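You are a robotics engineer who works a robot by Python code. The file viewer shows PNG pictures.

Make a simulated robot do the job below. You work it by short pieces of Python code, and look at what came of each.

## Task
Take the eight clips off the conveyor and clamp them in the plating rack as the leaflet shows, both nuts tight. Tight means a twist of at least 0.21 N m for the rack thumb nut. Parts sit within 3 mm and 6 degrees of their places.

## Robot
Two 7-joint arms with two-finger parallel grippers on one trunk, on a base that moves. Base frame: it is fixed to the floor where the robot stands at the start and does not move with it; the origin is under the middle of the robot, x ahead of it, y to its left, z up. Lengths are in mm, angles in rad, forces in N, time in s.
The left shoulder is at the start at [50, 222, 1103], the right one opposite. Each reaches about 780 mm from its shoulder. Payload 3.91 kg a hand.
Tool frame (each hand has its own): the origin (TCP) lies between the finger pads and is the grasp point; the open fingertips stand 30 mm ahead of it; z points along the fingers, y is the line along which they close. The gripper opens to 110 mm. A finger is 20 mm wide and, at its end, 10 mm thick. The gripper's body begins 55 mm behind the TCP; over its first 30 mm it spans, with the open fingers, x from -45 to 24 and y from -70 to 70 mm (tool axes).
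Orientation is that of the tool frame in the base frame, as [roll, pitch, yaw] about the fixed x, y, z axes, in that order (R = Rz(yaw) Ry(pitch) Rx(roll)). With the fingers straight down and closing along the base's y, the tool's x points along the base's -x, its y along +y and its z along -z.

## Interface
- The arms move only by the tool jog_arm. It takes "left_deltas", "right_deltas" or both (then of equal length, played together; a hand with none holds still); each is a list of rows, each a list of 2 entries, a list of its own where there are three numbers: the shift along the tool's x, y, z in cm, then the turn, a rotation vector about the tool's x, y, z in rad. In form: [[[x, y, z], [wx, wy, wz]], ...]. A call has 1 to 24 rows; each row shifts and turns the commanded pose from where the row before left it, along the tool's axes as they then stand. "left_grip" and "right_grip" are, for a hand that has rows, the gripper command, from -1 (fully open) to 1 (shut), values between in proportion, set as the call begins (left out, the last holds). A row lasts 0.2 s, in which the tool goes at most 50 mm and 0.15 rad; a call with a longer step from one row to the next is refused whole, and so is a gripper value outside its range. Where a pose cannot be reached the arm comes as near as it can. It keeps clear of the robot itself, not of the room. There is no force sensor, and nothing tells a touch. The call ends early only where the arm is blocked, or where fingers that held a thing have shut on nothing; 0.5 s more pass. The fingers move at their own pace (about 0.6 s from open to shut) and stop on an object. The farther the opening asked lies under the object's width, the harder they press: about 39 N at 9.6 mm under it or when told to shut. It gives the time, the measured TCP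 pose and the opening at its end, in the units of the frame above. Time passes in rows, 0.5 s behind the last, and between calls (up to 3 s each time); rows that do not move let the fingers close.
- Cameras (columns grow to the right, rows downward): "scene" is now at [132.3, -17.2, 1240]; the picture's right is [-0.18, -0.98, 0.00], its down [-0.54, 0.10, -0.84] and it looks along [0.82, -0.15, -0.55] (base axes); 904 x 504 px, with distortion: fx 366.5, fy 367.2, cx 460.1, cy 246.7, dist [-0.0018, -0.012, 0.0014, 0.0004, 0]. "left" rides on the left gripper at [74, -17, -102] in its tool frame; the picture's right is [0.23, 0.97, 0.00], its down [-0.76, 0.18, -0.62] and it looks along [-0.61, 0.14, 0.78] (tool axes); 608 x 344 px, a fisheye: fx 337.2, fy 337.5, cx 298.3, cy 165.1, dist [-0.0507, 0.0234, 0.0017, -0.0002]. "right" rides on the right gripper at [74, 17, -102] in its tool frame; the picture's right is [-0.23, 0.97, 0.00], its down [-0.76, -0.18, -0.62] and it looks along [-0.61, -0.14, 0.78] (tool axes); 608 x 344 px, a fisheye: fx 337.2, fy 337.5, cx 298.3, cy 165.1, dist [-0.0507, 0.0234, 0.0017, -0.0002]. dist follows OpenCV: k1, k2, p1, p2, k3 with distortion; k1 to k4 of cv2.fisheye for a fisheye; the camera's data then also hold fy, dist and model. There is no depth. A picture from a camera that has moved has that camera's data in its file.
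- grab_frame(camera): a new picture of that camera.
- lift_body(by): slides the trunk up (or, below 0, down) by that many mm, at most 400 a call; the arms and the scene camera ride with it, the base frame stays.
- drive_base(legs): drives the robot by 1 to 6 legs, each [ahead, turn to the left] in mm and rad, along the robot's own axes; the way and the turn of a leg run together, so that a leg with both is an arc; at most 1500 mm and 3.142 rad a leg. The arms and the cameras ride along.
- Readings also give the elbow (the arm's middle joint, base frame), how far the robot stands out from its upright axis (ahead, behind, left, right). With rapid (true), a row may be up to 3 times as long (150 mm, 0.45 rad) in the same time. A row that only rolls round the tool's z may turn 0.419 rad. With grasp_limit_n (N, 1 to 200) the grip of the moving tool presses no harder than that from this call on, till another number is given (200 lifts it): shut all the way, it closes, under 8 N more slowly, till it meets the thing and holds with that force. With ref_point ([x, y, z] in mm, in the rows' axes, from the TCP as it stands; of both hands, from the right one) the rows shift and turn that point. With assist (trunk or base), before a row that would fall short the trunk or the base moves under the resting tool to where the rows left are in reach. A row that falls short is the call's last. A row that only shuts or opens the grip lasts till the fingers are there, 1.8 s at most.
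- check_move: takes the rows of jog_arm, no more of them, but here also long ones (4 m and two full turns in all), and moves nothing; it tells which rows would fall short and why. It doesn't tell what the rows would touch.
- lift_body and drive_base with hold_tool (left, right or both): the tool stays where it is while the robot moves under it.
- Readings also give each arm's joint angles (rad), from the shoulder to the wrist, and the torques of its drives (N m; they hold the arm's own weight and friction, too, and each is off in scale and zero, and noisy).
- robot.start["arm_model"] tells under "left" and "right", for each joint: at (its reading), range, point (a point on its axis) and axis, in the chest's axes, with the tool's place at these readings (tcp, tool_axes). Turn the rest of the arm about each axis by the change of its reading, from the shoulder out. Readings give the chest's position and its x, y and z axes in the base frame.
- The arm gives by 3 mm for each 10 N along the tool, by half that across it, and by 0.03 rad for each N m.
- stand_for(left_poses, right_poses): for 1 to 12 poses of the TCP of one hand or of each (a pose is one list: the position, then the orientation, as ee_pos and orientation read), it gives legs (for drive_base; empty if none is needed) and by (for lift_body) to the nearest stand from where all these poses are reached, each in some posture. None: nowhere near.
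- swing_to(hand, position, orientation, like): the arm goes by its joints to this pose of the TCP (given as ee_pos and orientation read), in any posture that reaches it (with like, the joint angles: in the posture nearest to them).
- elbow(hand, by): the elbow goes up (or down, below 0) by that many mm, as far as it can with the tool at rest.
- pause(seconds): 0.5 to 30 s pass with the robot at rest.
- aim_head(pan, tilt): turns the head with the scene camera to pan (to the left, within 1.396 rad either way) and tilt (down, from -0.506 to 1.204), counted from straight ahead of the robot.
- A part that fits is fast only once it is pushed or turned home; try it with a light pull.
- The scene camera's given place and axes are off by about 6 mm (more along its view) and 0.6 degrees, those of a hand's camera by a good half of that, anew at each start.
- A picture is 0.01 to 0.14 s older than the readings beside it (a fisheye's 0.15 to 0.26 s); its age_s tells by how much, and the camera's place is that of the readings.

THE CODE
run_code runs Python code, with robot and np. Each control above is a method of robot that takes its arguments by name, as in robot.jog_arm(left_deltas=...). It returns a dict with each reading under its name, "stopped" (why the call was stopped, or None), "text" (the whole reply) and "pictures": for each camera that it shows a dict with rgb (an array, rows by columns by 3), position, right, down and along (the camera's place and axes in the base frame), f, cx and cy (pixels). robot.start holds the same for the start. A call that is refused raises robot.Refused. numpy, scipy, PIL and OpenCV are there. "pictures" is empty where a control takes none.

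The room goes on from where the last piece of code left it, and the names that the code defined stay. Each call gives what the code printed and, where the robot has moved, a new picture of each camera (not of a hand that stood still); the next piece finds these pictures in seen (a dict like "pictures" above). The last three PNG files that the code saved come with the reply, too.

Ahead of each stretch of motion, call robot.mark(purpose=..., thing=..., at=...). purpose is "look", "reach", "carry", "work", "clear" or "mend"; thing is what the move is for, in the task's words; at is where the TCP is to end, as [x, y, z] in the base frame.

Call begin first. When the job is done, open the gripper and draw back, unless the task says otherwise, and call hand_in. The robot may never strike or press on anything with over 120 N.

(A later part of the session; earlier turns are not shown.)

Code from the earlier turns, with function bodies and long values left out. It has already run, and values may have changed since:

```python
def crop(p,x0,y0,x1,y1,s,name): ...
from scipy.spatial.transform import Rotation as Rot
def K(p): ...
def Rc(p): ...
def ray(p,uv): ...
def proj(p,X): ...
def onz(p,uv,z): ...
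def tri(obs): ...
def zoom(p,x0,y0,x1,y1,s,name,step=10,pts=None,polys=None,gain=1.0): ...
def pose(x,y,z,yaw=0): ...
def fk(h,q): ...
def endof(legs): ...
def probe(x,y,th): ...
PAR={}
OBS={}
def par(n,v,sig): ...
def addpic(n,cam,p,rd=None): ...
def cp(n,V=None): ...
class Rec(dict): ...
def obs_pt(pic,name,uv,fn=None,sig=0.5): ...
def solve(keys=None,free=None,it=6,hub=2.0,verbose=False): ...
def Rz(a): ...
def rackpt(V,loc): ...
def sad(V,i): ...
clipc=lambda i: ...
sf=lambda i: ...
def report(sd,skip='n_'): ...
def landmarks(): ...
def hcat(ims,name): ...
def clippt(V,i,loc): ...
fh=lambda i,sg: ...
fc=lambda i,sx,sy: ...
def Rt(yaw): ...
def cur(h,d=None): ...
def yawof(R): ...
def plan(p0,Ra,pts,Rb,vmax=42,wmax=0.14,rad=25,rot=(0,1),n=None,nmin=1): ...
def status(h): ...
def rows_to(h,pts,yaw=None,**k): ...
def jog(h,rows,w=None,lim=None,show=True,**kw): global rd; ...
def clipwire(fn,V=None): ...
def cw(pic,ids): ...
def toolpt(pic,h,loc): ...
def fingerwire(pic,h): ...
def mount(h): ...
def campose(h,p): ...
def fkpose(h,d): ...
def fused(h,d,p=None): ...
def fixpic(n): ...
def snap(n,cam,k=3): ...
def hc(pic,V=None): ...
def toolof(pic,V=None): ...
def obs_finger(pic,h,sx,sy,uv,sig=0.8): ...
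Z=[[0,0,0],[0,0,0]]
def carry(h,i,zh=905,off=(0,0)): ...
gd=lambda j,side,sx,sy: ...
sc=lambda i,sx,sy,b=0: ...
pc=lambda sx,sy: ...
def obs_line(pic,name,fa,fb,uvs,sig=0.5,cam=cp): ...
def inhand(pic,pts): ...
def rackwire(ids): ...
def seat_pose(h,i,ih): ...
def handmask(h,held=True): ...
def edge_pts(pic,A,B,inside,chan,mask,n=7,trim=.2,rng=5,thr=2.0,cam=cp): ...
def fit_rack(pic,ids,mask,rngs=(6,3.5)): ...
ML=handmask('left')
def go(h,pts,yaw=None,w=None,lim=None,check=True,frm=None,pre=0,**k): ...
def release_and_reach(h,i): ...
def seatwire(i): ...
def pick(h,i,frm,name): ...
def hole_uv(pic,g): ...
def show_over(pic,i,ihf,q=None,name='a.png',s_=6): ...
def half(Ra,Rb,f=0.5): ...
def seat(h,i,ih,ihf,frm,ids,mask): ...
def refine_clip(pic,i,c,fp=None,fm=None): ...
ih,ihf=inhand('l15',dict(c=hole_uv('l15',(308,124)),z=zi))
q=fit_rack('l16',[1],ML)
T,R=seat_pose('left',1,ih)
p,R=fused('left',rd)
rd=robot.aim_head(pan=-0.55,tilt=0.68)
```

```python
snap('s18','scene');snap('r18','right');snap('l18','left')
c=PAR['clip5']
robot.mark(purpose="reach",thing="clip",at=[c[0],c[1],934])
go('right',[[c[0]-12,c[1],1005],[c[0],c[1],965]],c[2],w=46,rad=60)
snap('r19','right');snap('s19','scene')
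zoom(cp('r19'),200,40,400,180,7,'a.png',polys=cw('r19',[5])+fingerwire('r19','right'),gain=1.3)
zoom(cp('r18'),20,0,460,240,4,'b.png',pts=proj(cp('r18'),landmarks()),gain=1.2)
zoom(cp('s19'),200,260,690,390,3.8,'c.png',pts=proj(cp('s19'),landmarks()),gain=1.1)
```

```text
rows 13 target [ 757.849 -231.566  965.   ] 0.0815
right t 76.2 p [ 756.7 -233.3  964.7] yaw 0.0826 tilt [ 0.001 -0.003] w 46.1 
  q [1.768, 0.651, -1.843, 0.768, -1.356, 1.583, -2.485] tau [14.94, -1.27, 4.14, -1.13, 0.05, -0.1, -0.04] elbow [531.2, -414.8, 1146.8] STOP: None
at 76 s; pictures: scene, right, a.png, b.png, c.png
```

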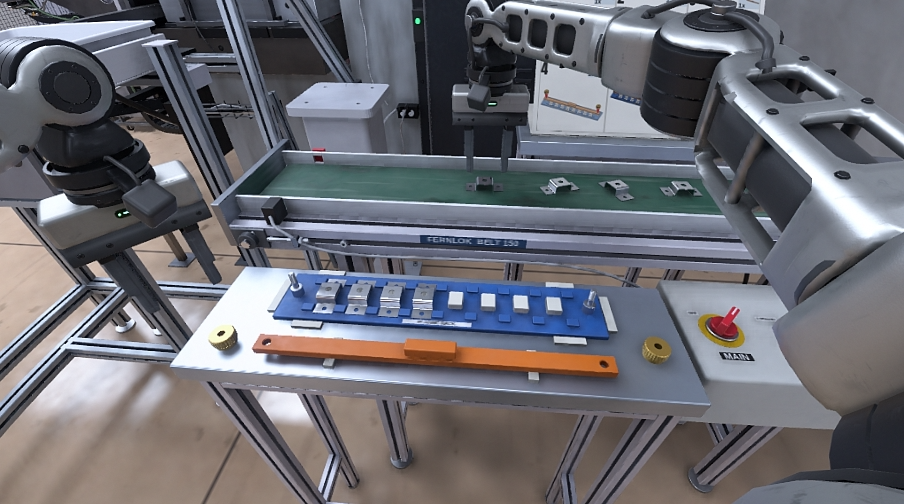

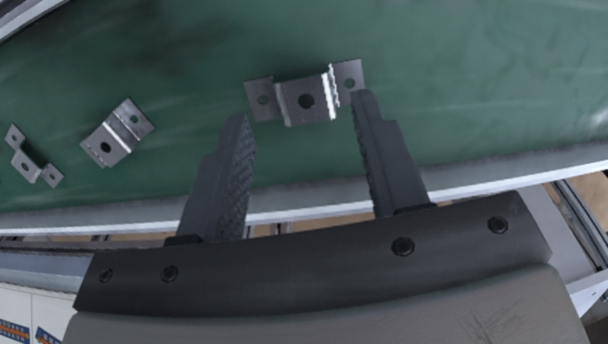

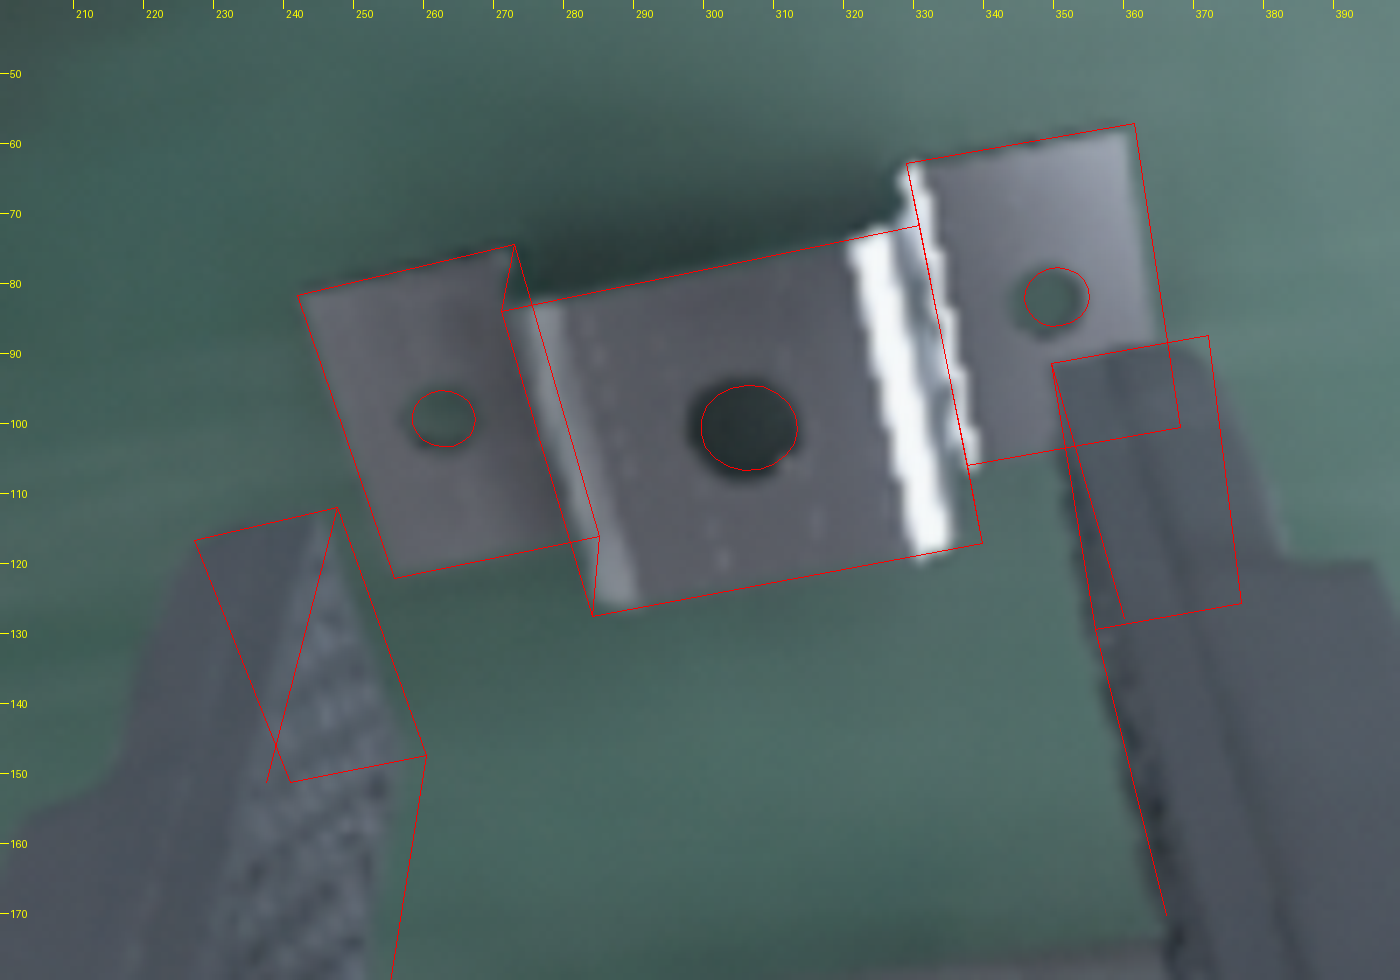

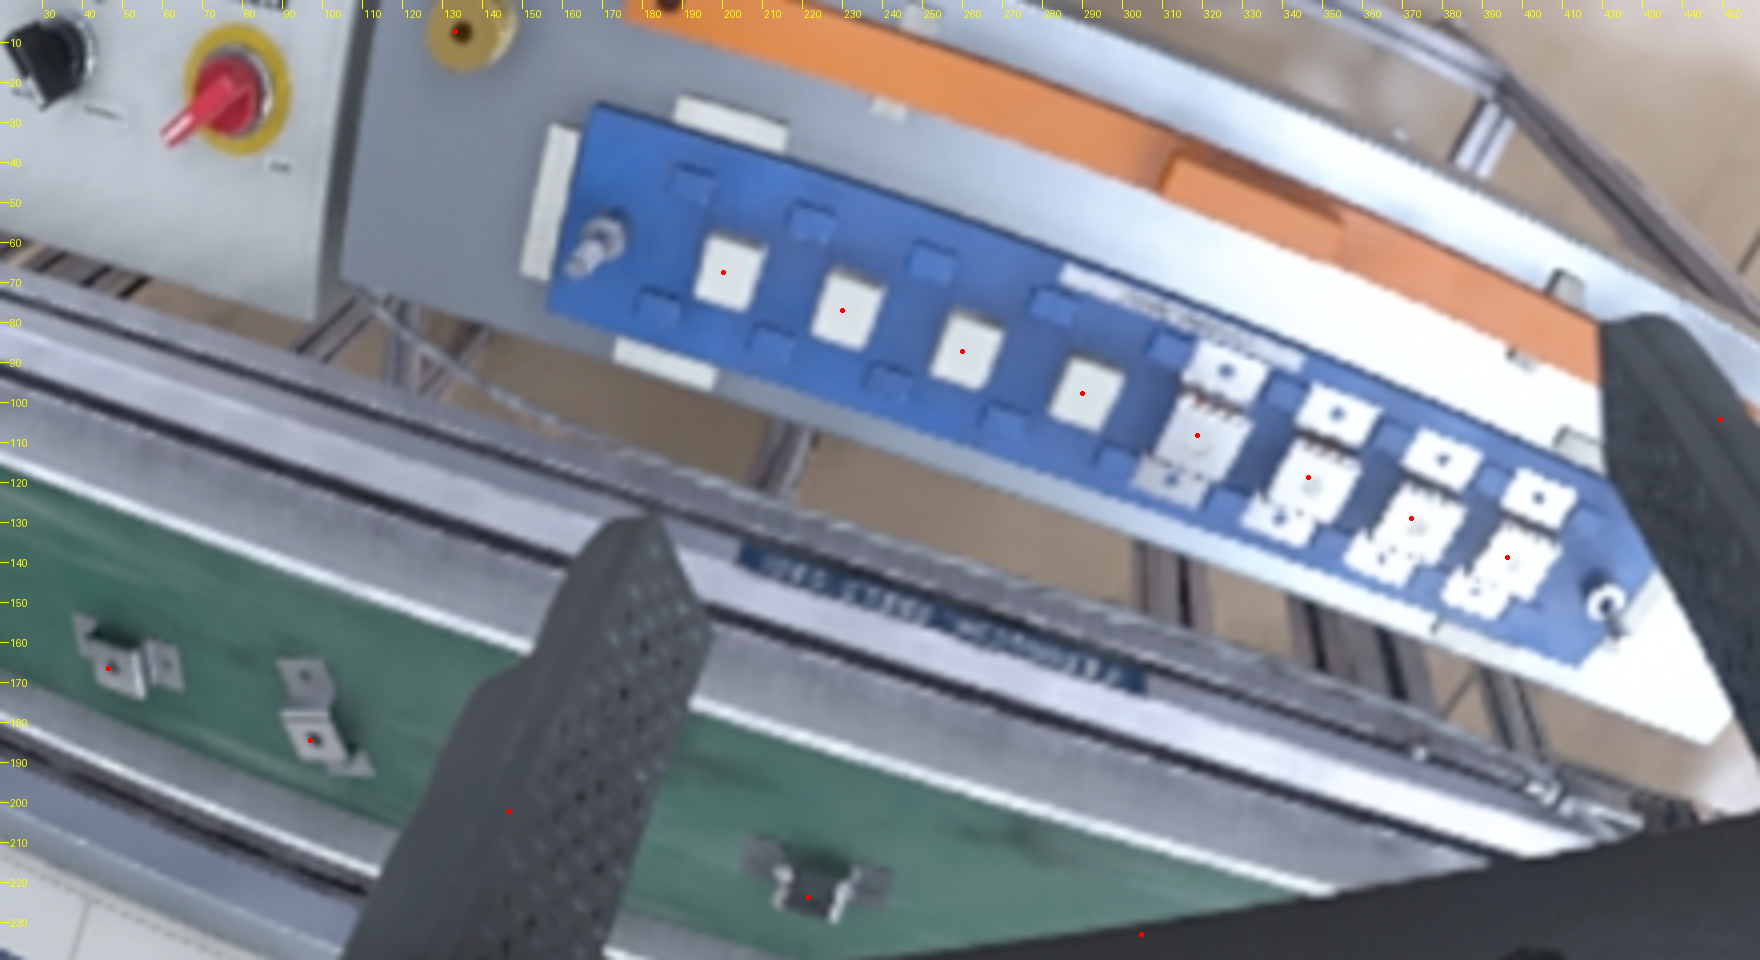

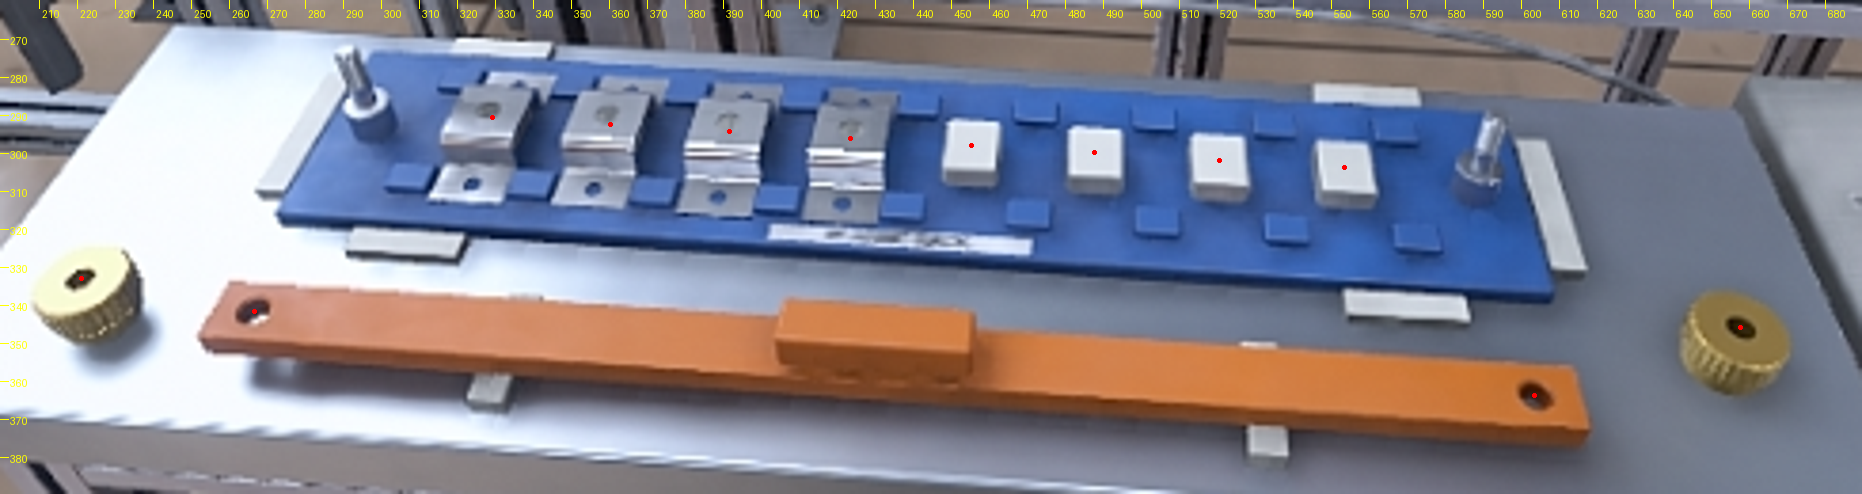

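```python
for i,uv in {8:(201.4,67.8),7:(230.9,77.6),6:(260.7,87.6),5:(290.4,97.8)}.items(): obs_pt('r18',f's{i}',uv,sf(i))
obs_pt('r18','nutR',(134.4,7.6));obs_pt('r18','c8',(47.5,166.2),clipc(8));obs_pt('r18','c7',(97.9,184.3),clipc(7));obs_pt('r18','fh7-1',(95.7,168.4),fh(7,-1));obs_pt('r18','fh81',(60.8,165.7),fh(8,1))
for i,uv in {5:(455.3,298),6:(487.6,299.8),7:(520.3,301.7),8:(553.2,303.6)}.items(): obs_pt('s19',f's{i}',uv,sf(i))
for n,uv in dict(nutL=(220.6,332.9),nutR=(657.6,345.5),holeL=(266.3,341.4),holeR=(603.5,363.7)).items(): obs_pt('s19',n,uv)
obs_pt('l17','nutL',(305.5,55.1),sig=.35)
obs_pt('r19','c6',(105,146.8),clipc(6),0.8);obs_pt('r19','fh61',(134.3,118),fh(6,1),0.8)
refine_clip('r19',5,(305.8,100.9),(349.3,82.9),(262.2,99.6))
MR=handmask('right')
zi=pick('right',5,'r19','r20')
ih,ihf=inhand('r20',dict(c=hole_uv('r20',(301,130)),z=zi))
carry('right',5,zh=879+zi,off=ih[:2])
snap('r21','right');snap('s21','scene');q=fit_rack('r21',[5,6],MR);T,R=seat_pose('right',5,ih);print(T,toolof('r21')[0]-T)
show_over('r21',5,ihf,q,s_=6);zoom(cp('r20'),210,60,390,170,5,'b.png',polys=[proj(hc('r20'),o) for o in clipwire(ihf)])
T_,R_=toolof('r21')
zoom(cp('s21'),400,260,530,330,11,'c.png',polys=[proj(cp('s21'),o) for o in rackwire([6])]+[proj(cp('s21'),o@R_.T+T_) for o in clipwire(ihf)],gain=1.2)
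```

```text
[ 757.909 -231.953    0.078] [913.309] [-0.459 -1.685 -2.068 -0.005  0.003  0.004] [-0.028  0.033 -0.4   -0.     0.     0.   ]
rows 3 target [ 757.909 -231.953  933.609] 0.0777
right t 77.2 p [ 759.5 -230.1  932.9] yaw 0.0736 tilt [-0.002  0.004] w 46.1 
  q [1.707, 0.644, -1.838, 0.752, -1.356, 1.522, -2.485] tau [15.6, -0.47, 3.86, -0.83, 0.09, -0.06, 0.03] elbow [531.2, -405.4, 1134.1] STOP: None
right t 78.1 p [ 759.6 -230.3  933. ] yaw 0.0736 tilt [-0.002  0.004] w 29.4 
  q [1.707, 0.644, -1.84, 0.752, -1.358, 1.522, -2.485] tau [15.52, -0.76, 4.03, -1.05, 0.1, 0.08, 0.0] elbow [531.2, -405.4, 1134.1] STOP: None
hole [299.716 127.913] [17.1 20.4]
inhand [ 2.215  0.148 19.712  0.     0.     0.   ] [-0. -0.  0.  0.  0.  0.]
Traceback (most recent call last):
  File "code38", line 12, in <module>
    carry('right',5,zh=879+zi,off=ih[:2])
    ~~~~~^^^^^^^^^^^^^^^^^^^^^^^^^^^^^^^^
  File "code21", line 7, in carry
    return go(h,[[p[0],p[1],985],[t[0]+10,t[1],968],[t[0],t[1],zh]],yw,rad=40,rot=(0.08,0.97),wmax=0.148)
  File "code27", line 8, in go
    if c['text']!=OKTXT: raise RuntimeError(c['text'])
                         ^^^^^^^^^^^^^^^^^^^^^^^^^^^^^
RuntimeError: right hand would fall short: row 12, 13 (row 12: joint 7 at its end (1 is at the shoulder); short by 6.0 mm and 0.035 rad; another posture of the arm reaches the last pose; with assist the robot looks for a place from which the rows are in reach)
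at 78 s; pictures: scene, right
```

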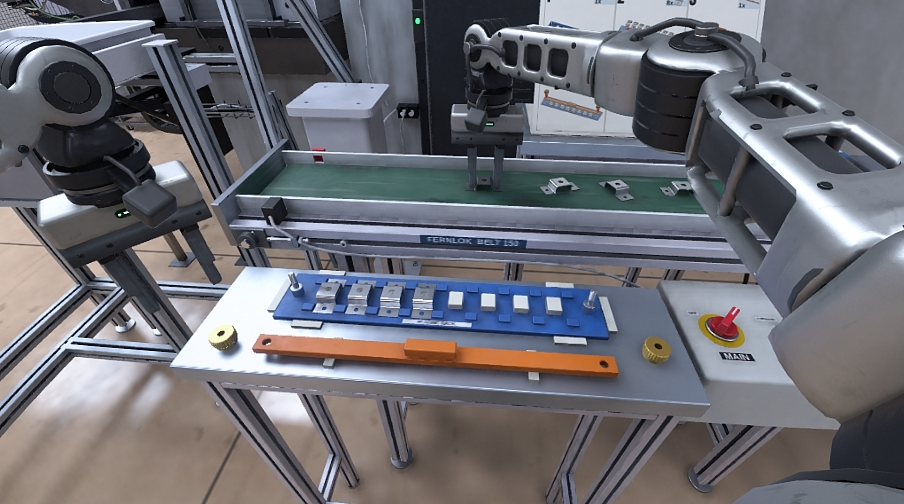

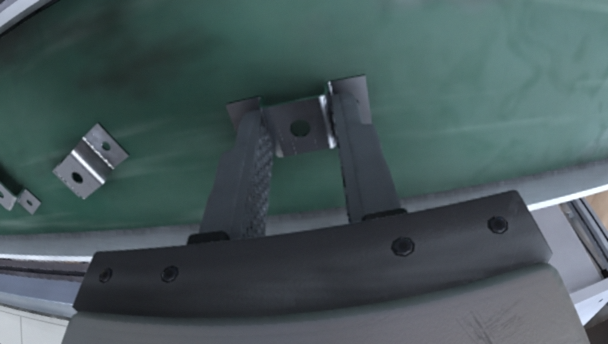

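```python
def carry(h,i,zh=905,off=(0,0)):
    p,R=fused(h,rd);t=sad(PAR,i);yw=PAR['rack'][3]-np.pi/2
    t=t-Rt(yw)@np.array([off[0],off[1],0])
    robot.mark(purpose="carry",thing="clip",at=[t[0],t[1],880])
    return go(h,[[p[0],p[1],985],[t[0]+10,t[1],968],[t[0],t[1],zh]],yw,rad=40,rot=(0.08,0.97),wmax=0.148)
def seat_pose(h,i,ih):
    R=Rt(PAR['rack'][3]-np.pi/2)@Rot.from_rotvec(ih[3:]).as_matrix().T
    top=sad(PAR,i)+[0,0,-PAR['rk'][2]+13.9]
    return top-R@ih[:3],R
carry('right',5,zh=879+zi,off=ih[:2])
snap('r21','right');snap('s21','scene');q=fit_rack('r21',[5,6,7],MR);T,R=seat_pose('right',5,ih);print(T,toolof('r21')[0]-T)
show_over('r21',5,ihf,q,s_=6);zoom(cp('r20'),210,60,390,170,5,'b.png',polys=[proj(hc('r20'),o) for o in clipwire(ihf)])
T_,R_=toolof('r21')
zoom(cp('s21'),400,260,530,330,11,'c.png',polys=[proj(cp('s21'),o) for o in rackwire([6])]+[proj(cp('s21'),o@R_.T+T_) for o in clipwire(ihf)],gain=1.2)
print('leaflet corner',tri([(cp('s0'),(527.5,159.5)),(cp('s2'),(530,134))]),tri([(cp('s0'),(522,166.5)),(cp('s2'),(512.5,141.5))]))
```

```text
rows 14 target [ 530.588 -208.571  898.712] -1.5456
right t 81.3 p [ 530.  -210.1  898.8] yaw -1.5446 tilt [ 0.001 -0.004] w 29.0 
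  q [1.84, 0.913, -1.953, 1.932, -1.475, 1.361, 0.023] tau [11.5, -0.73, 5.75, -0.36, 0.02, -0.11, 0.01] elbow [525.8, -490.9, 1146.0] STOP: None
r21 pts 34 rms 0.48 n [-0.279  0.742 -0.471  0.001 -0.     0.001]
[ 530.588 -208.571  880.11 ] [-0.505 -2.18  19.756]
leaflet corner (array([ 954.728, -331.298,  919.69 ]), [array([-0. , -0.2]), array([-0. ,  0.2])]) (array([ 891.129, -295.743,  928.235]), [array([-0., -0.]), array([-0.,  0.])])
at 81 s; pictures: scene, right, a.png, b.png, c.png
```

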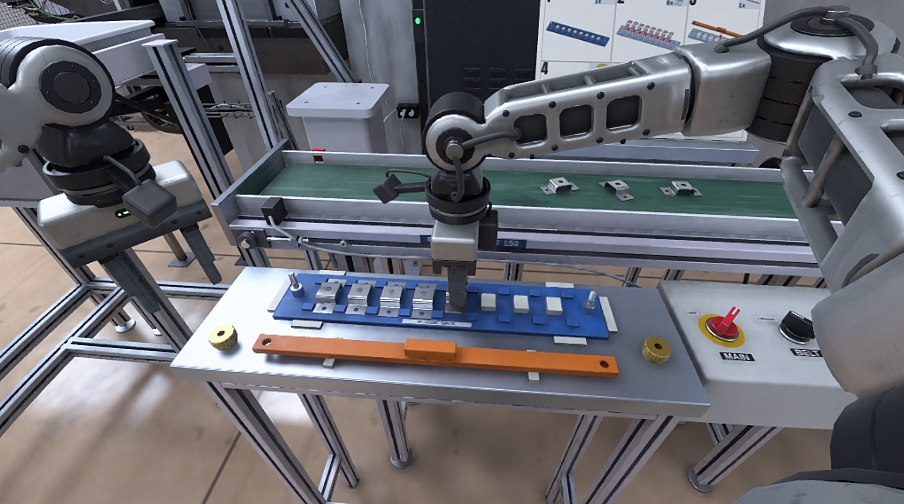

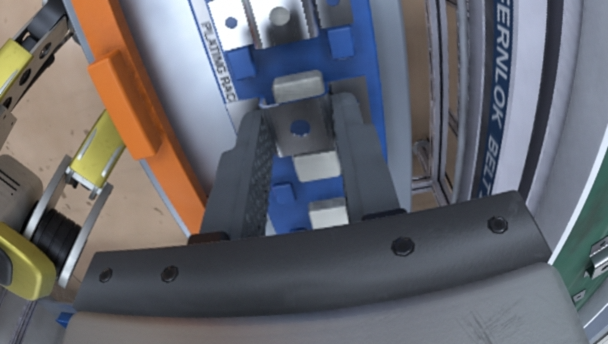

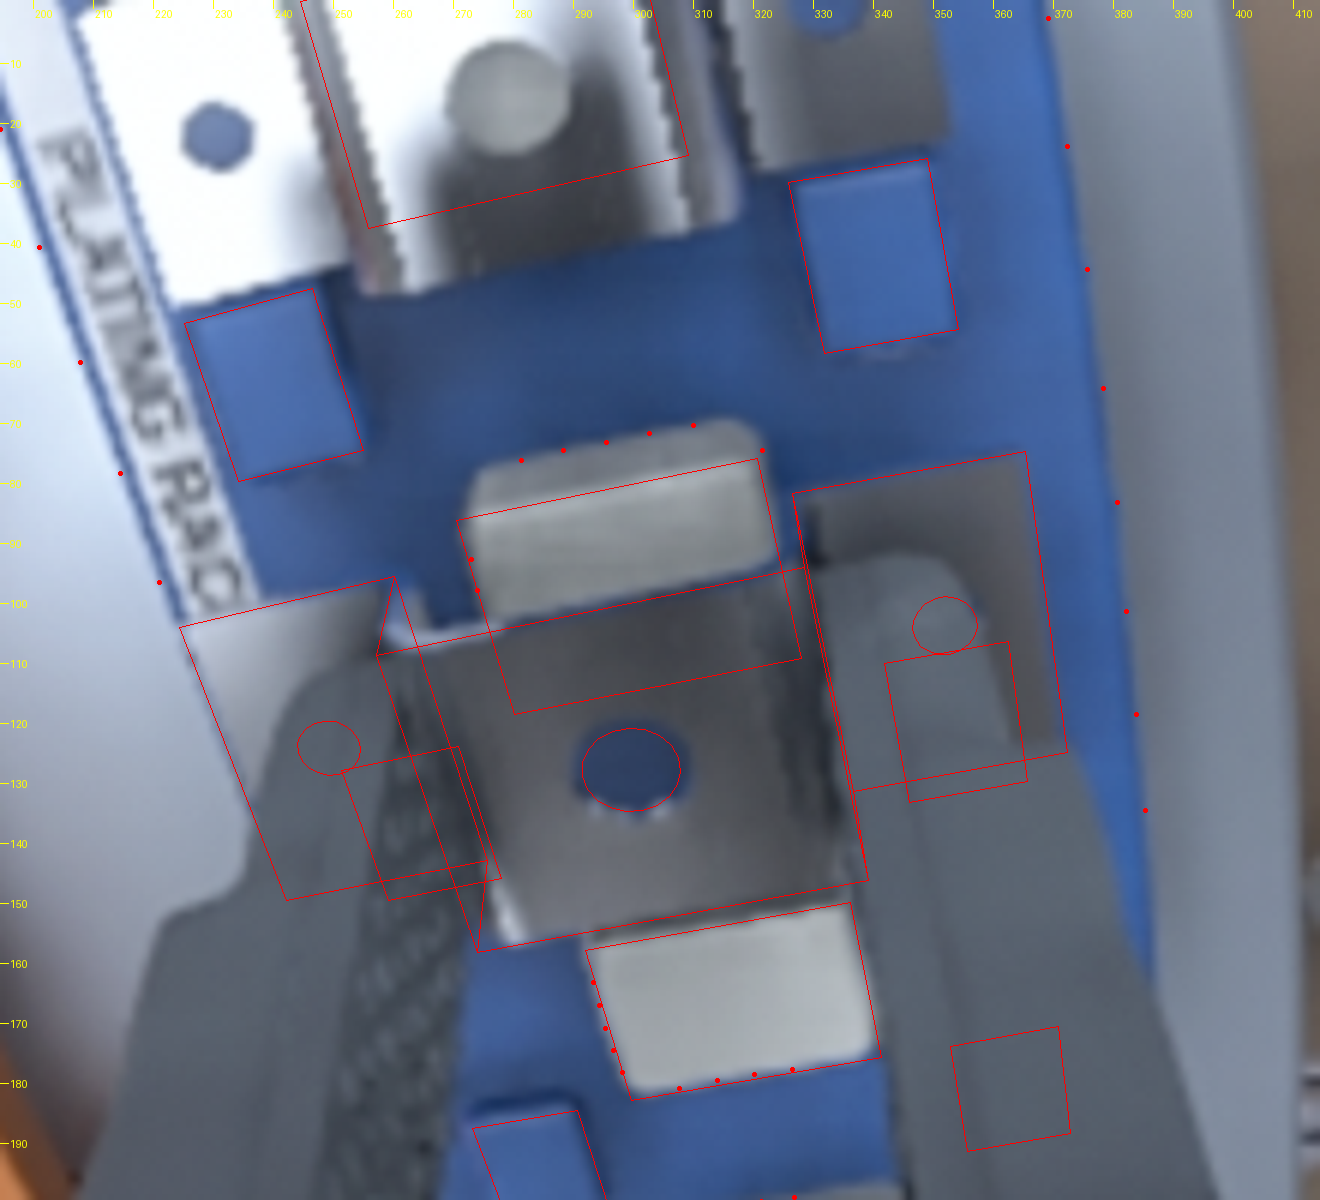

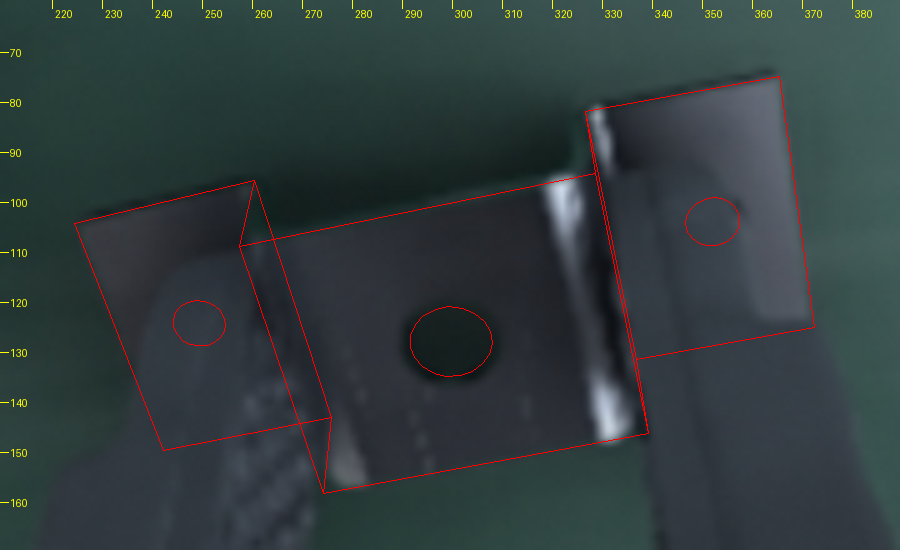

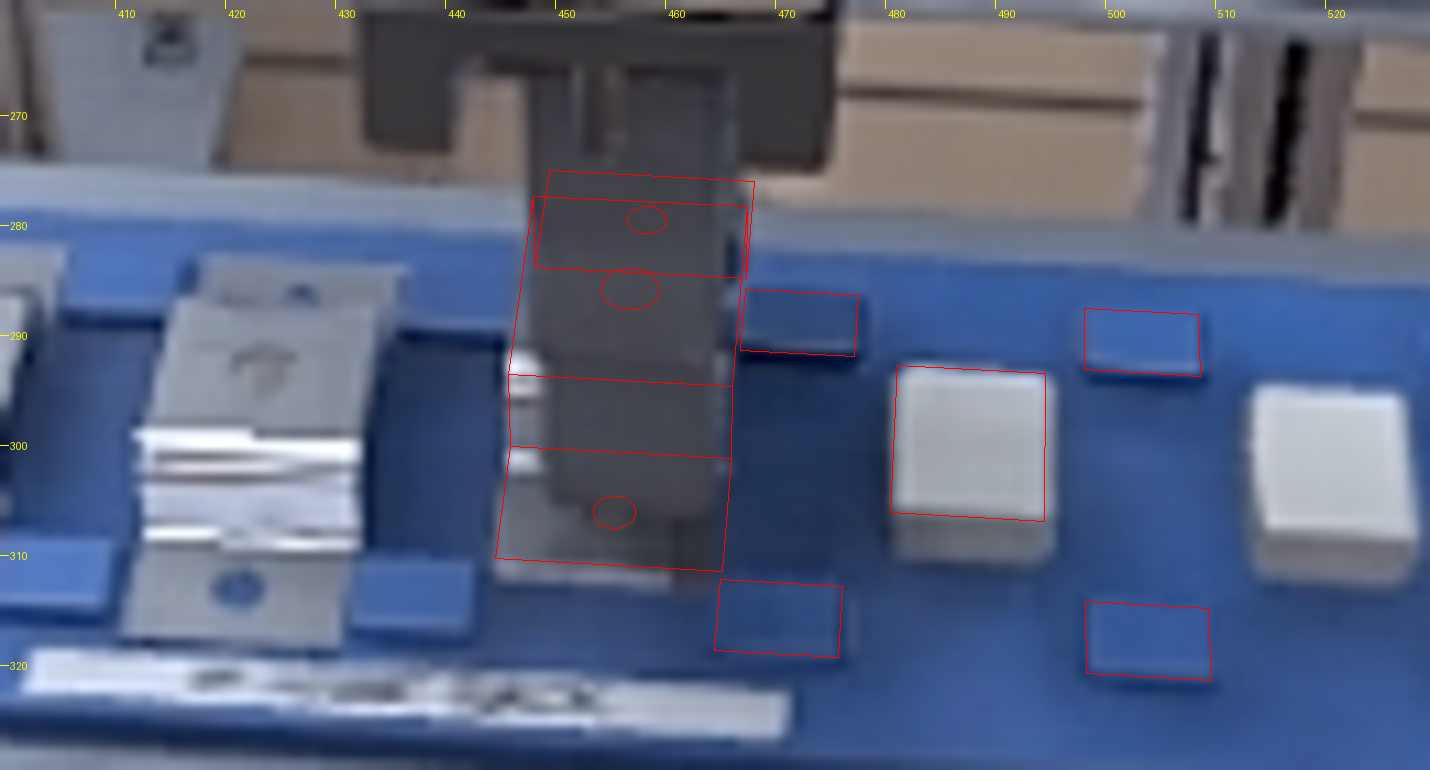

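```python
GY={6:-np.pi,7:0,8:-np.pi}
def release_and_reach(h,i):
    p,R=fused(h,rd);c=PAR[f'clip{i}']
    robot.mark(purpose="clear",thing="clip",at=p.tolist())
    jog(h,[Z],w=46,show=False)
    robot.mark(purpose="reach",thing="clip",at=[c[0],c[1],934])
    go(h,[[p[0],p[1],965],[c[0]-5,c[1],1000],[c[0],c[1],962]],c[2]+GY[i],rad=45,rot=(0.1,0.97),wmax=0.148)
def pick(h,i,frm,name):
    c=PAR[f'clip{i}'];zg=PAR['zclip'][0]+20.5
    robot.mark(purpose="reach",thing="clip",at=[c[0],c[1],zg])
    p,Ra=toolof(frm)
    go(h,[[c[0]+.3*(p[0]-c[0]),c[1]+.3*(p[1]-c[1]),zg]],half(Ra,Rt(c[2]+GY[i]),.7),frm=frm,vmax=15)
    z1=fused(h,rd)[0][2]
    jog(h,[Z],w=0,lim=20);snap(name,h)
    assert 27.5<rd[h+'_width']<31
    return (z1+2*toolof(name)[0][2])/3-PAR['zclip'][0]
e=seat('right',5,ih,ihf,'r21',[5,6],MR)
assert abs(e[2])<1.6 and np.abs(e[:2]).max()<1.6
release_and_reach('right',6)
snap('r22','right');snap('s22','scene')
zoom(cp('r22'),200,40,400,180,5,'b.png',polys=cw('r22',[6]),gain=1.2)
zoom(cp('s22'),370,265,570,330,8,'c.png',gain=1.2)
```

```text
rows 1 target [ 530.487 -209.007  892.61 ] -1.5445
right t 81.9 p [ 531.  -209.   892.5] yaw -1.5446 tilt [ 0.001 -0.003] w 29.0 
  q [1.826, 0.906, -1.958, 1.922, -1.485, 1.347, 0.021] tau [11.17, -1.55, 5.69, -0.42, 0.0, -0.09, 0.05] elbow [522.6, -490.7, 1145.9] STOP: None
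r21b pts 26 rms 0.14 n [-0.651  0.799 -0.126  0.001  0.001  0.   ]
err [-0.233 -0.56  13.542]
rows 2 target [ 530.541 -208.683  880.11 ] -1.5448
right t 82.6 p [ 530.9 -206.9  881.1] yaw -1.5446 tilt [0.002 0.001] w 29.0 
  q [1.798, 0.904, -1.965, 1.92, -1.513, 1.319, 0.024] tau [9.81, -1.99, 5.13, -0.54, 0.21, -0.62, -0.04] elbow [521.9, -485.1, 1140.7] STOP: None
r21bc pts 19 rms 0.24 n [-0.307  0.327 -0.167  0.     0.     0.   ]
seated err [-0.134  0.501  1.222]
rows 12 target [ 766.86  -362.742  962.   ] -2.7418
right t 86.0 p [ 763.7 -364.3  961.8] yaw -2.7466 tilt [0.002 0.005] w 46.0 
  q [1.89, 0.99, -1.979, 1.0, -1.347, 1.546, 0.22] tau [12.56, -2.81, 5.1, -0.91, 0.06, -0.15, 0.04] elbow [519.0, -515.4, 1153.0] STOP: None
at 86 s; pictures: scene, right, a.png, b.png, c.png
```

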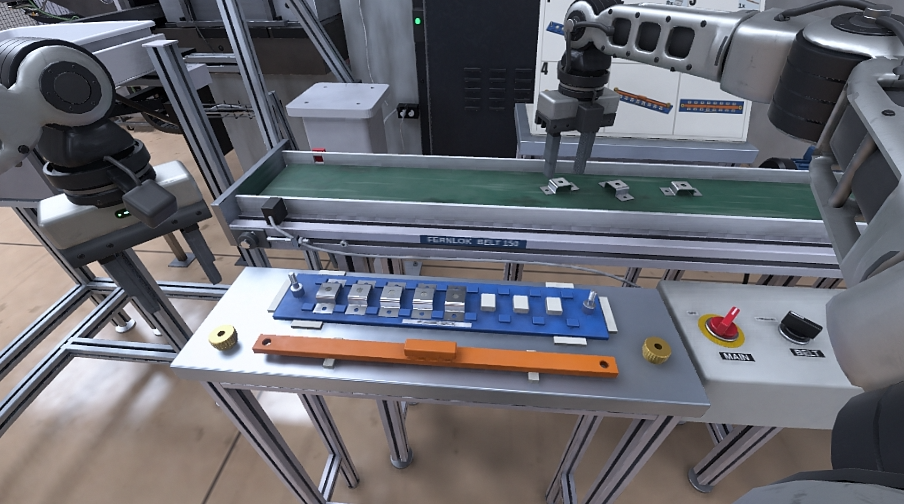

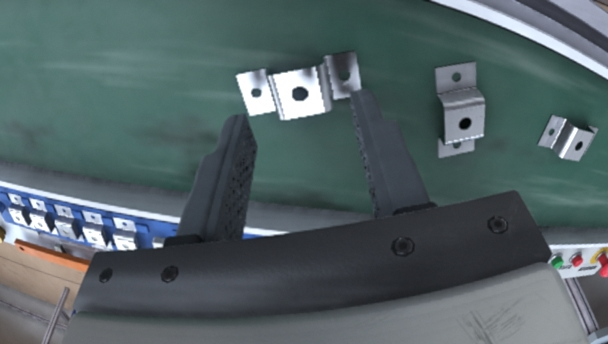

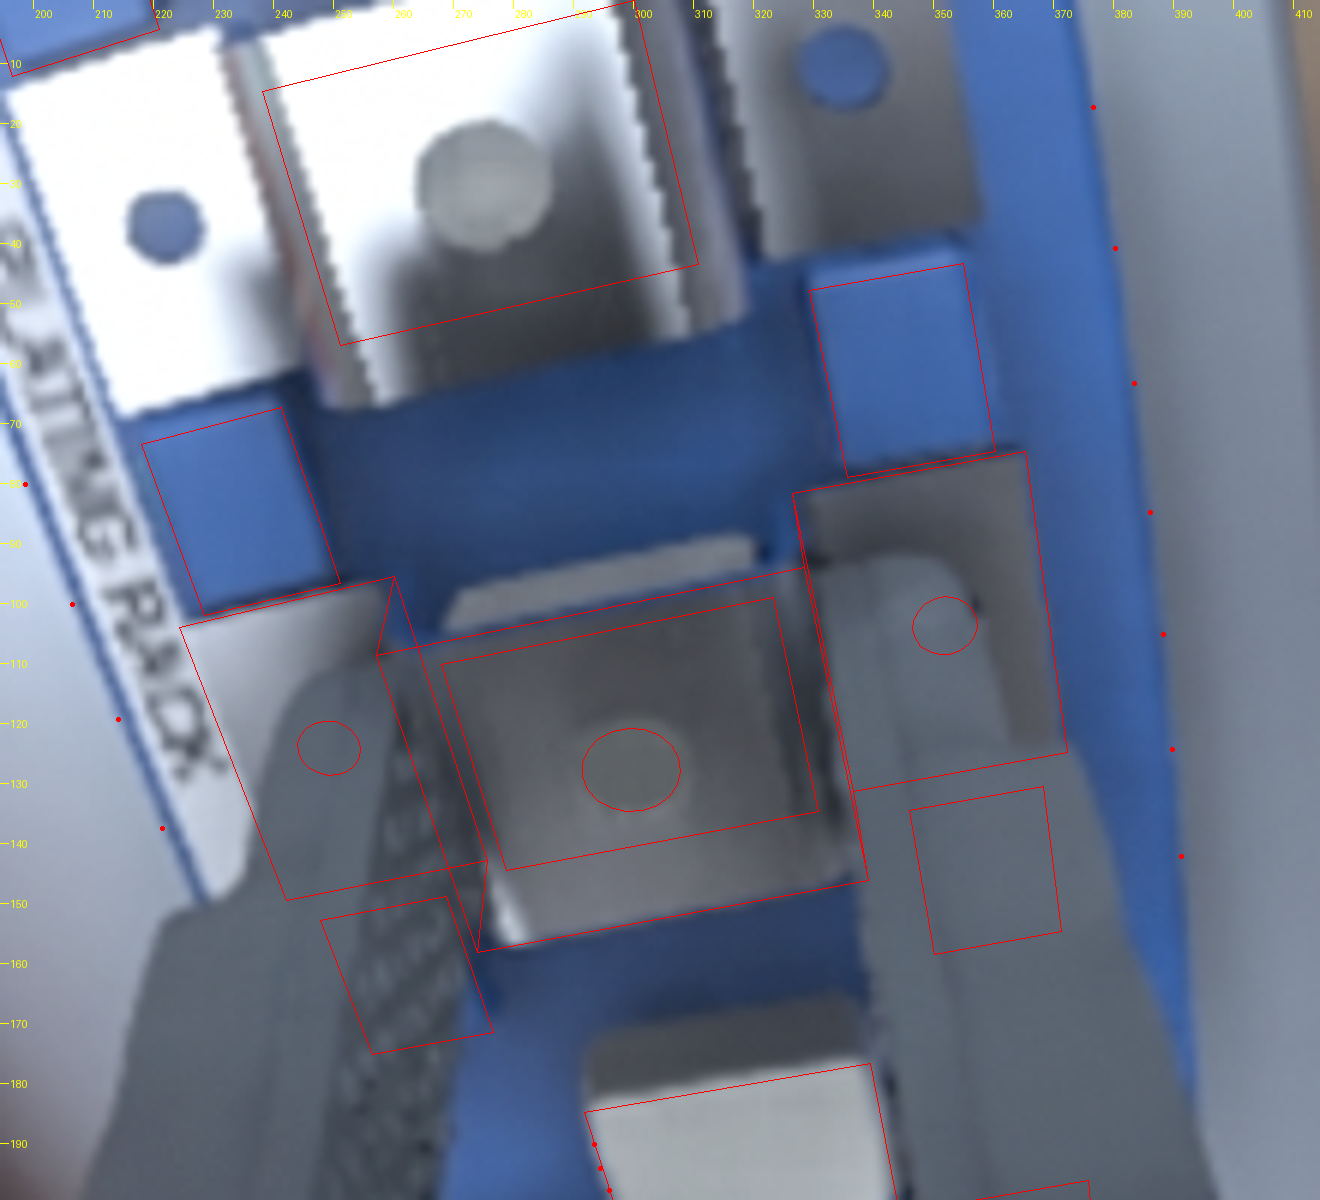

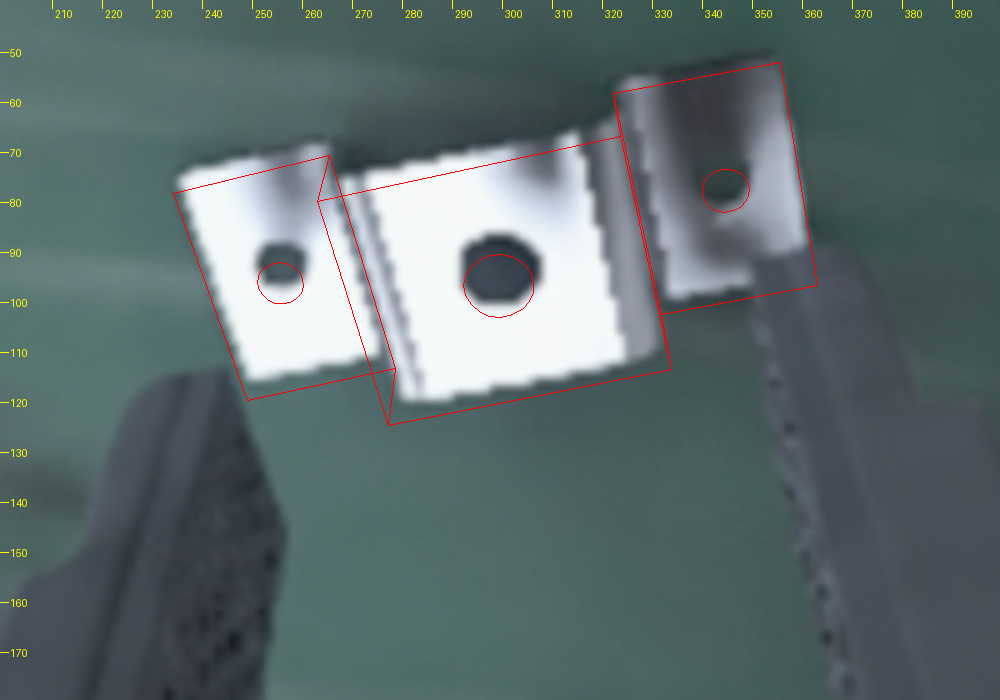

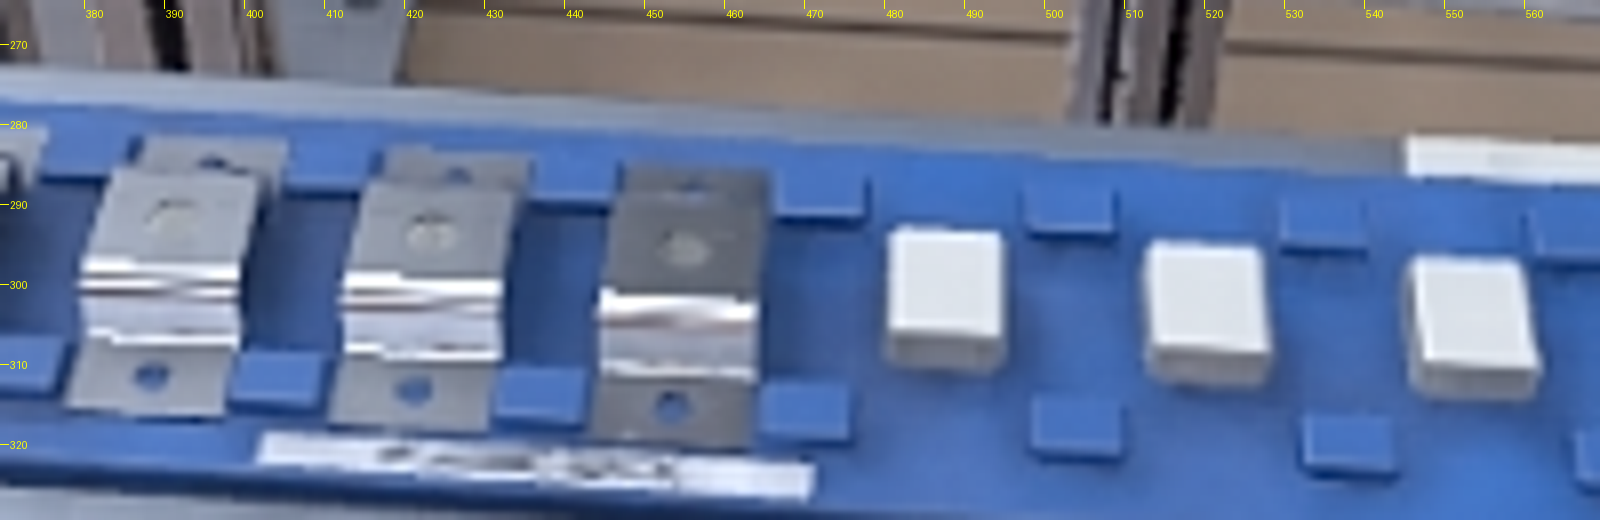

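```python
def seat_pose(h,i,ih):
    R=Rt(PAR['rack'][3]-np.pi/2)@Rot.from_rotvec(ih[3:]).as_matrix().T
    top=sad(PAR,i)+[0,0,-PAR['rk'][2]+14.4]
    return top-R@ih[:3],R
obs_pt('r22','c7',(464.7,123),clipc(7),.8);obs_pt('r22','fh71',(456.5,77),fh(7,1),.8);obs_pt('r22','c8',(578.3,145.5),clipc(8),.8)
refine_clip('r22',6,(299.7,93.3),(255.8,92.3),(344.3,75.3))
zi=pick('right',6,'r22','r23')
ih,ihf=inhand('r23',dict(c=hole_uv('r23',(301,130)),z=zi))
carry('right',6,zh=878+zi,off=ih[:2])
snap('r24','right');q=fit_rack('r24',[6,7,8],MR);T,R=seat_pose('right',6,ih);print(T,toolof('r24')[0]-T)
show_over('r24',6,ihf,q,s_=5);zoom(cp('r23'),210,60,390,170,4,'b.png',polys=[proj(hc('r23'),o) for o in clipwire(ihf)])
```

```text
[ 767.419 -362.892    0.39 ] [912.764] [-0.818 -1.358 -2.12  -0.006  0.002  0.005] [ 0.209  0.718 -0.406  0.001 -0.001  0.   ]
rows 2 target [ 766.24  -363.352  933.264] -2.7500
right t 86.8 p [ 769.6 -361.   932.7] yaw -2.7456 tilt [0.002 0.005] w 46.0 
  q [1.822, 0.974, -1.976, 0.97, -1.34, 1.485, 0.204] tau [12.91, -1.99, 4.83, -1.01, 0.0, -0.15, 0.06] elbow [519.4, -507.1, 1142.5] STOP: None
right t 87.7 p [ 769.5 -361.3  932.8] yaw -2.7506 tilt [-0.     0.006] w 29.3 
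  q [1.822, 0.974, -1.976, 0.97, -1.34, 1.485, 0.211] tau [12.84, -2.35, 4.81, -0.89, 0.03, -0.07, -0.02] elbow [519.4, -507.1, 1142.5] STOP: None
hole [301.829 136.719] [16.3 19.5]
inhand [-2.698 -0.218 19.909  0.     0.     0.   ] [ 0. -0.  0.  0.  0.  0.]
rows 11 target [ 531.999 -247.536  897.909] -1.5461
right t 90.4 p [ 531.5 -251.4  894.8] yaw -1.5416 tilt [-0.002 -0.001] w 29.2 
  q [1.871, 1.056, -1.997, 2.023, -1.508, 1.365, -0.03] tau [10.43, -2.04, 5.97, -0.25, 0.06, -0.16, -0.03] elbow [510.6, -530.5, 1144.3] STOP: None
r24 pts 26 rms 0.30 n [-0.295 -1.272 -0.315 -0.001  0.001 -0.001]
[ 531.999 -247.536  880.457] [-0.484 -2.872 13.4  ]
at 90 s; pictures: scene, right, a.png, b.png
```

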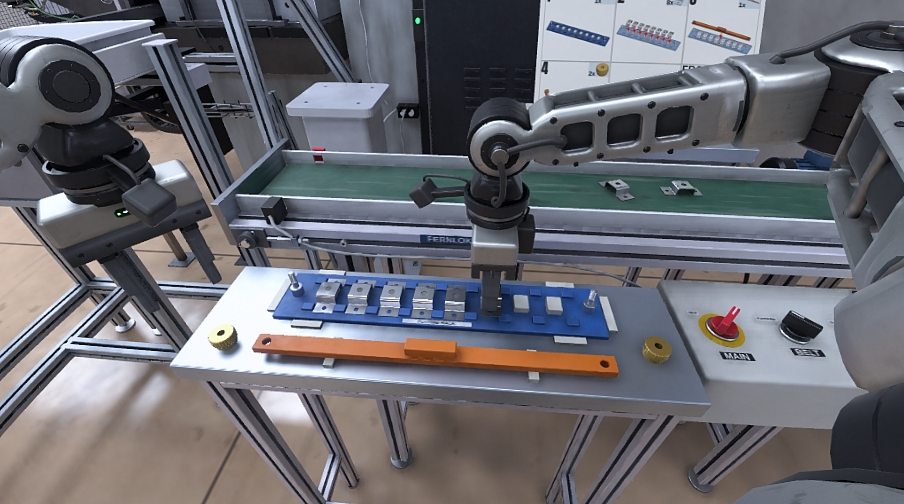

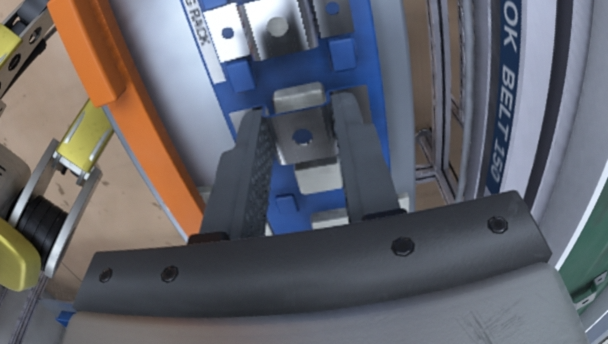

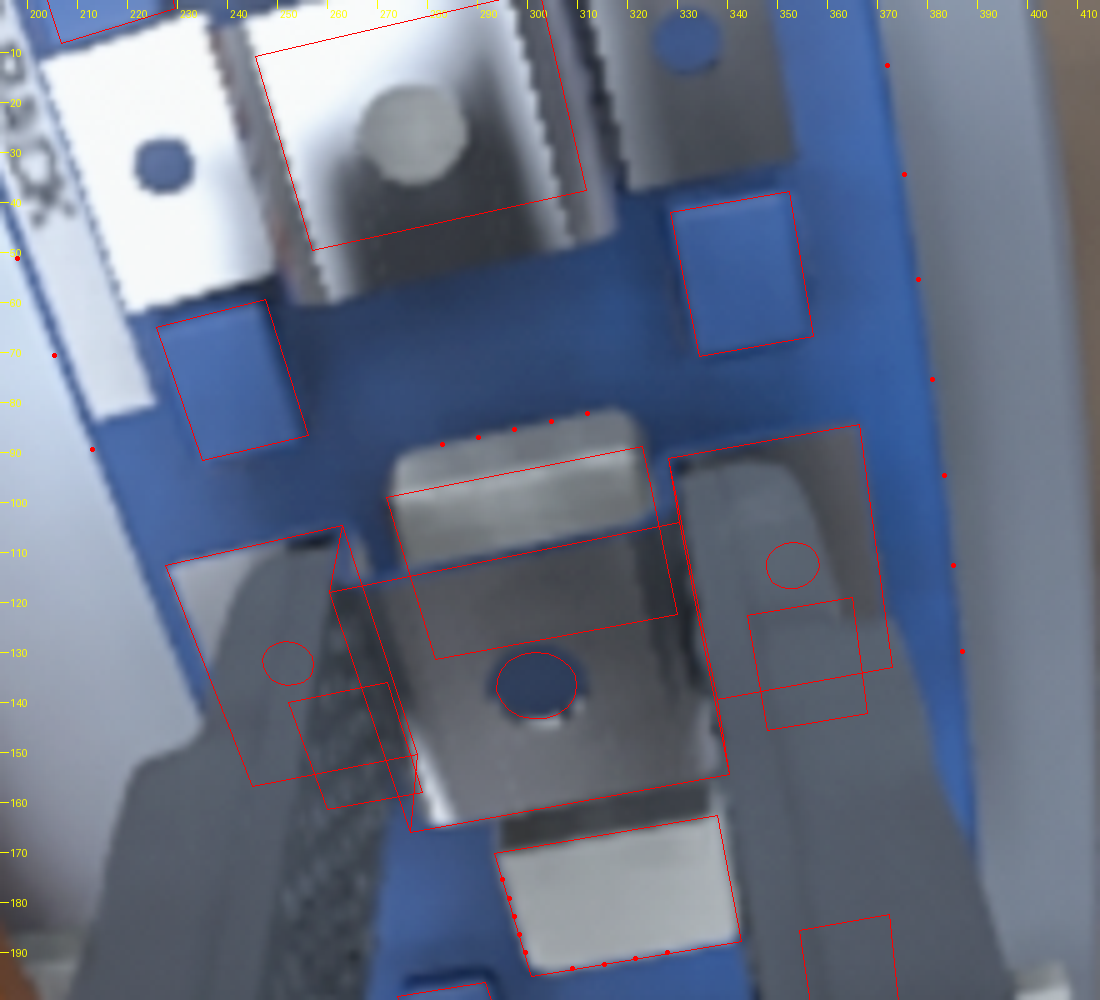

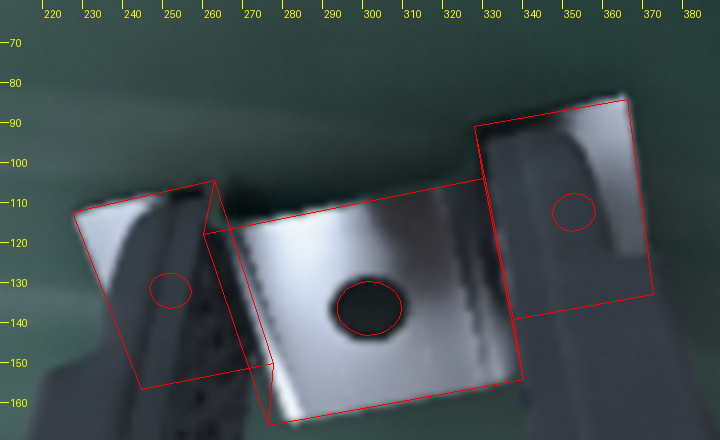

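```python
e=seat('right',6,ih,ihf,'r24',[6,7],MR)
assert abs(e[2])<1.6 and np.abs(e[:2]).max()<1.6
release_and_reach('right',7)
snap('r25','right');snap('s25','scene')
zoom(cp('r25'),200,40,400,180,5,'b.png',polys=cw('r25',[7]),gain=1.2)
zoom(cp('s25'),370,265,570,330,8,'c.png',gain=1.2)
```

```text
rows 1 target [ 531.903 -248.11   892.957] -1.5434
right t 91.0 p [ 531.3 -248.9  895.1] yaw -1.5486 tilt [-0.004 -0.   ] w 29.2 
  q [1.868, 1.045, -1.993, 2.014, -1.504, 1.361, -0.019] tau [9.78, -2.17, 5.76, -0.74, 0.07, -0.11, 0.04] elbow [510.7, -529.6, 1139.8] STOP: None
r24b pts 26 rms 0.15 n [-0.207 -0.938  0.117 -0.001  0.    -0.   ]
err [-0.02  -0.344 13.063]
rows 2 target [ 531.995 -247.604  880.457] -1.5473
right t 91.9 p [ 532.6 -247.7  882. ] yaw -1.5496 tilt [-0.004 -0.002] w 29.2 
  q [1.84, 1.038, -2.004, 2.011, -1.531, 1.335, -0.012] tau [9.91, -2.3, 5.86, -0.49, 0.16, -0.28, -0.08] elbow [516.3, -524.4, 1139.5] STOP: None
r24bc pts 21 rms 0.15 n [-0.185 -0.582 -0.063 -0.001  0.     0.   ]
seated err [-0.361  0.241  1.249]
rows 13 target [ 769.47  -459.106  962.   ] -1.1189
right t 95.7 p [ 768.1 -458.4  963.7] yaw -1.1136 tilt [0.003 0.   ] w 46.4 
  q [1.902, 1.161, -1.92, 0.974, -1.442, 1.604, -1.592] tau [11.14, -3.31, 4.78, -0.47, 0.01, -0.03, 0.04] elbow [499.9, -561.2, 1139.8] STOP: None
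at 96 s; pictures: scene, right, a.png, b.png, c.png
```

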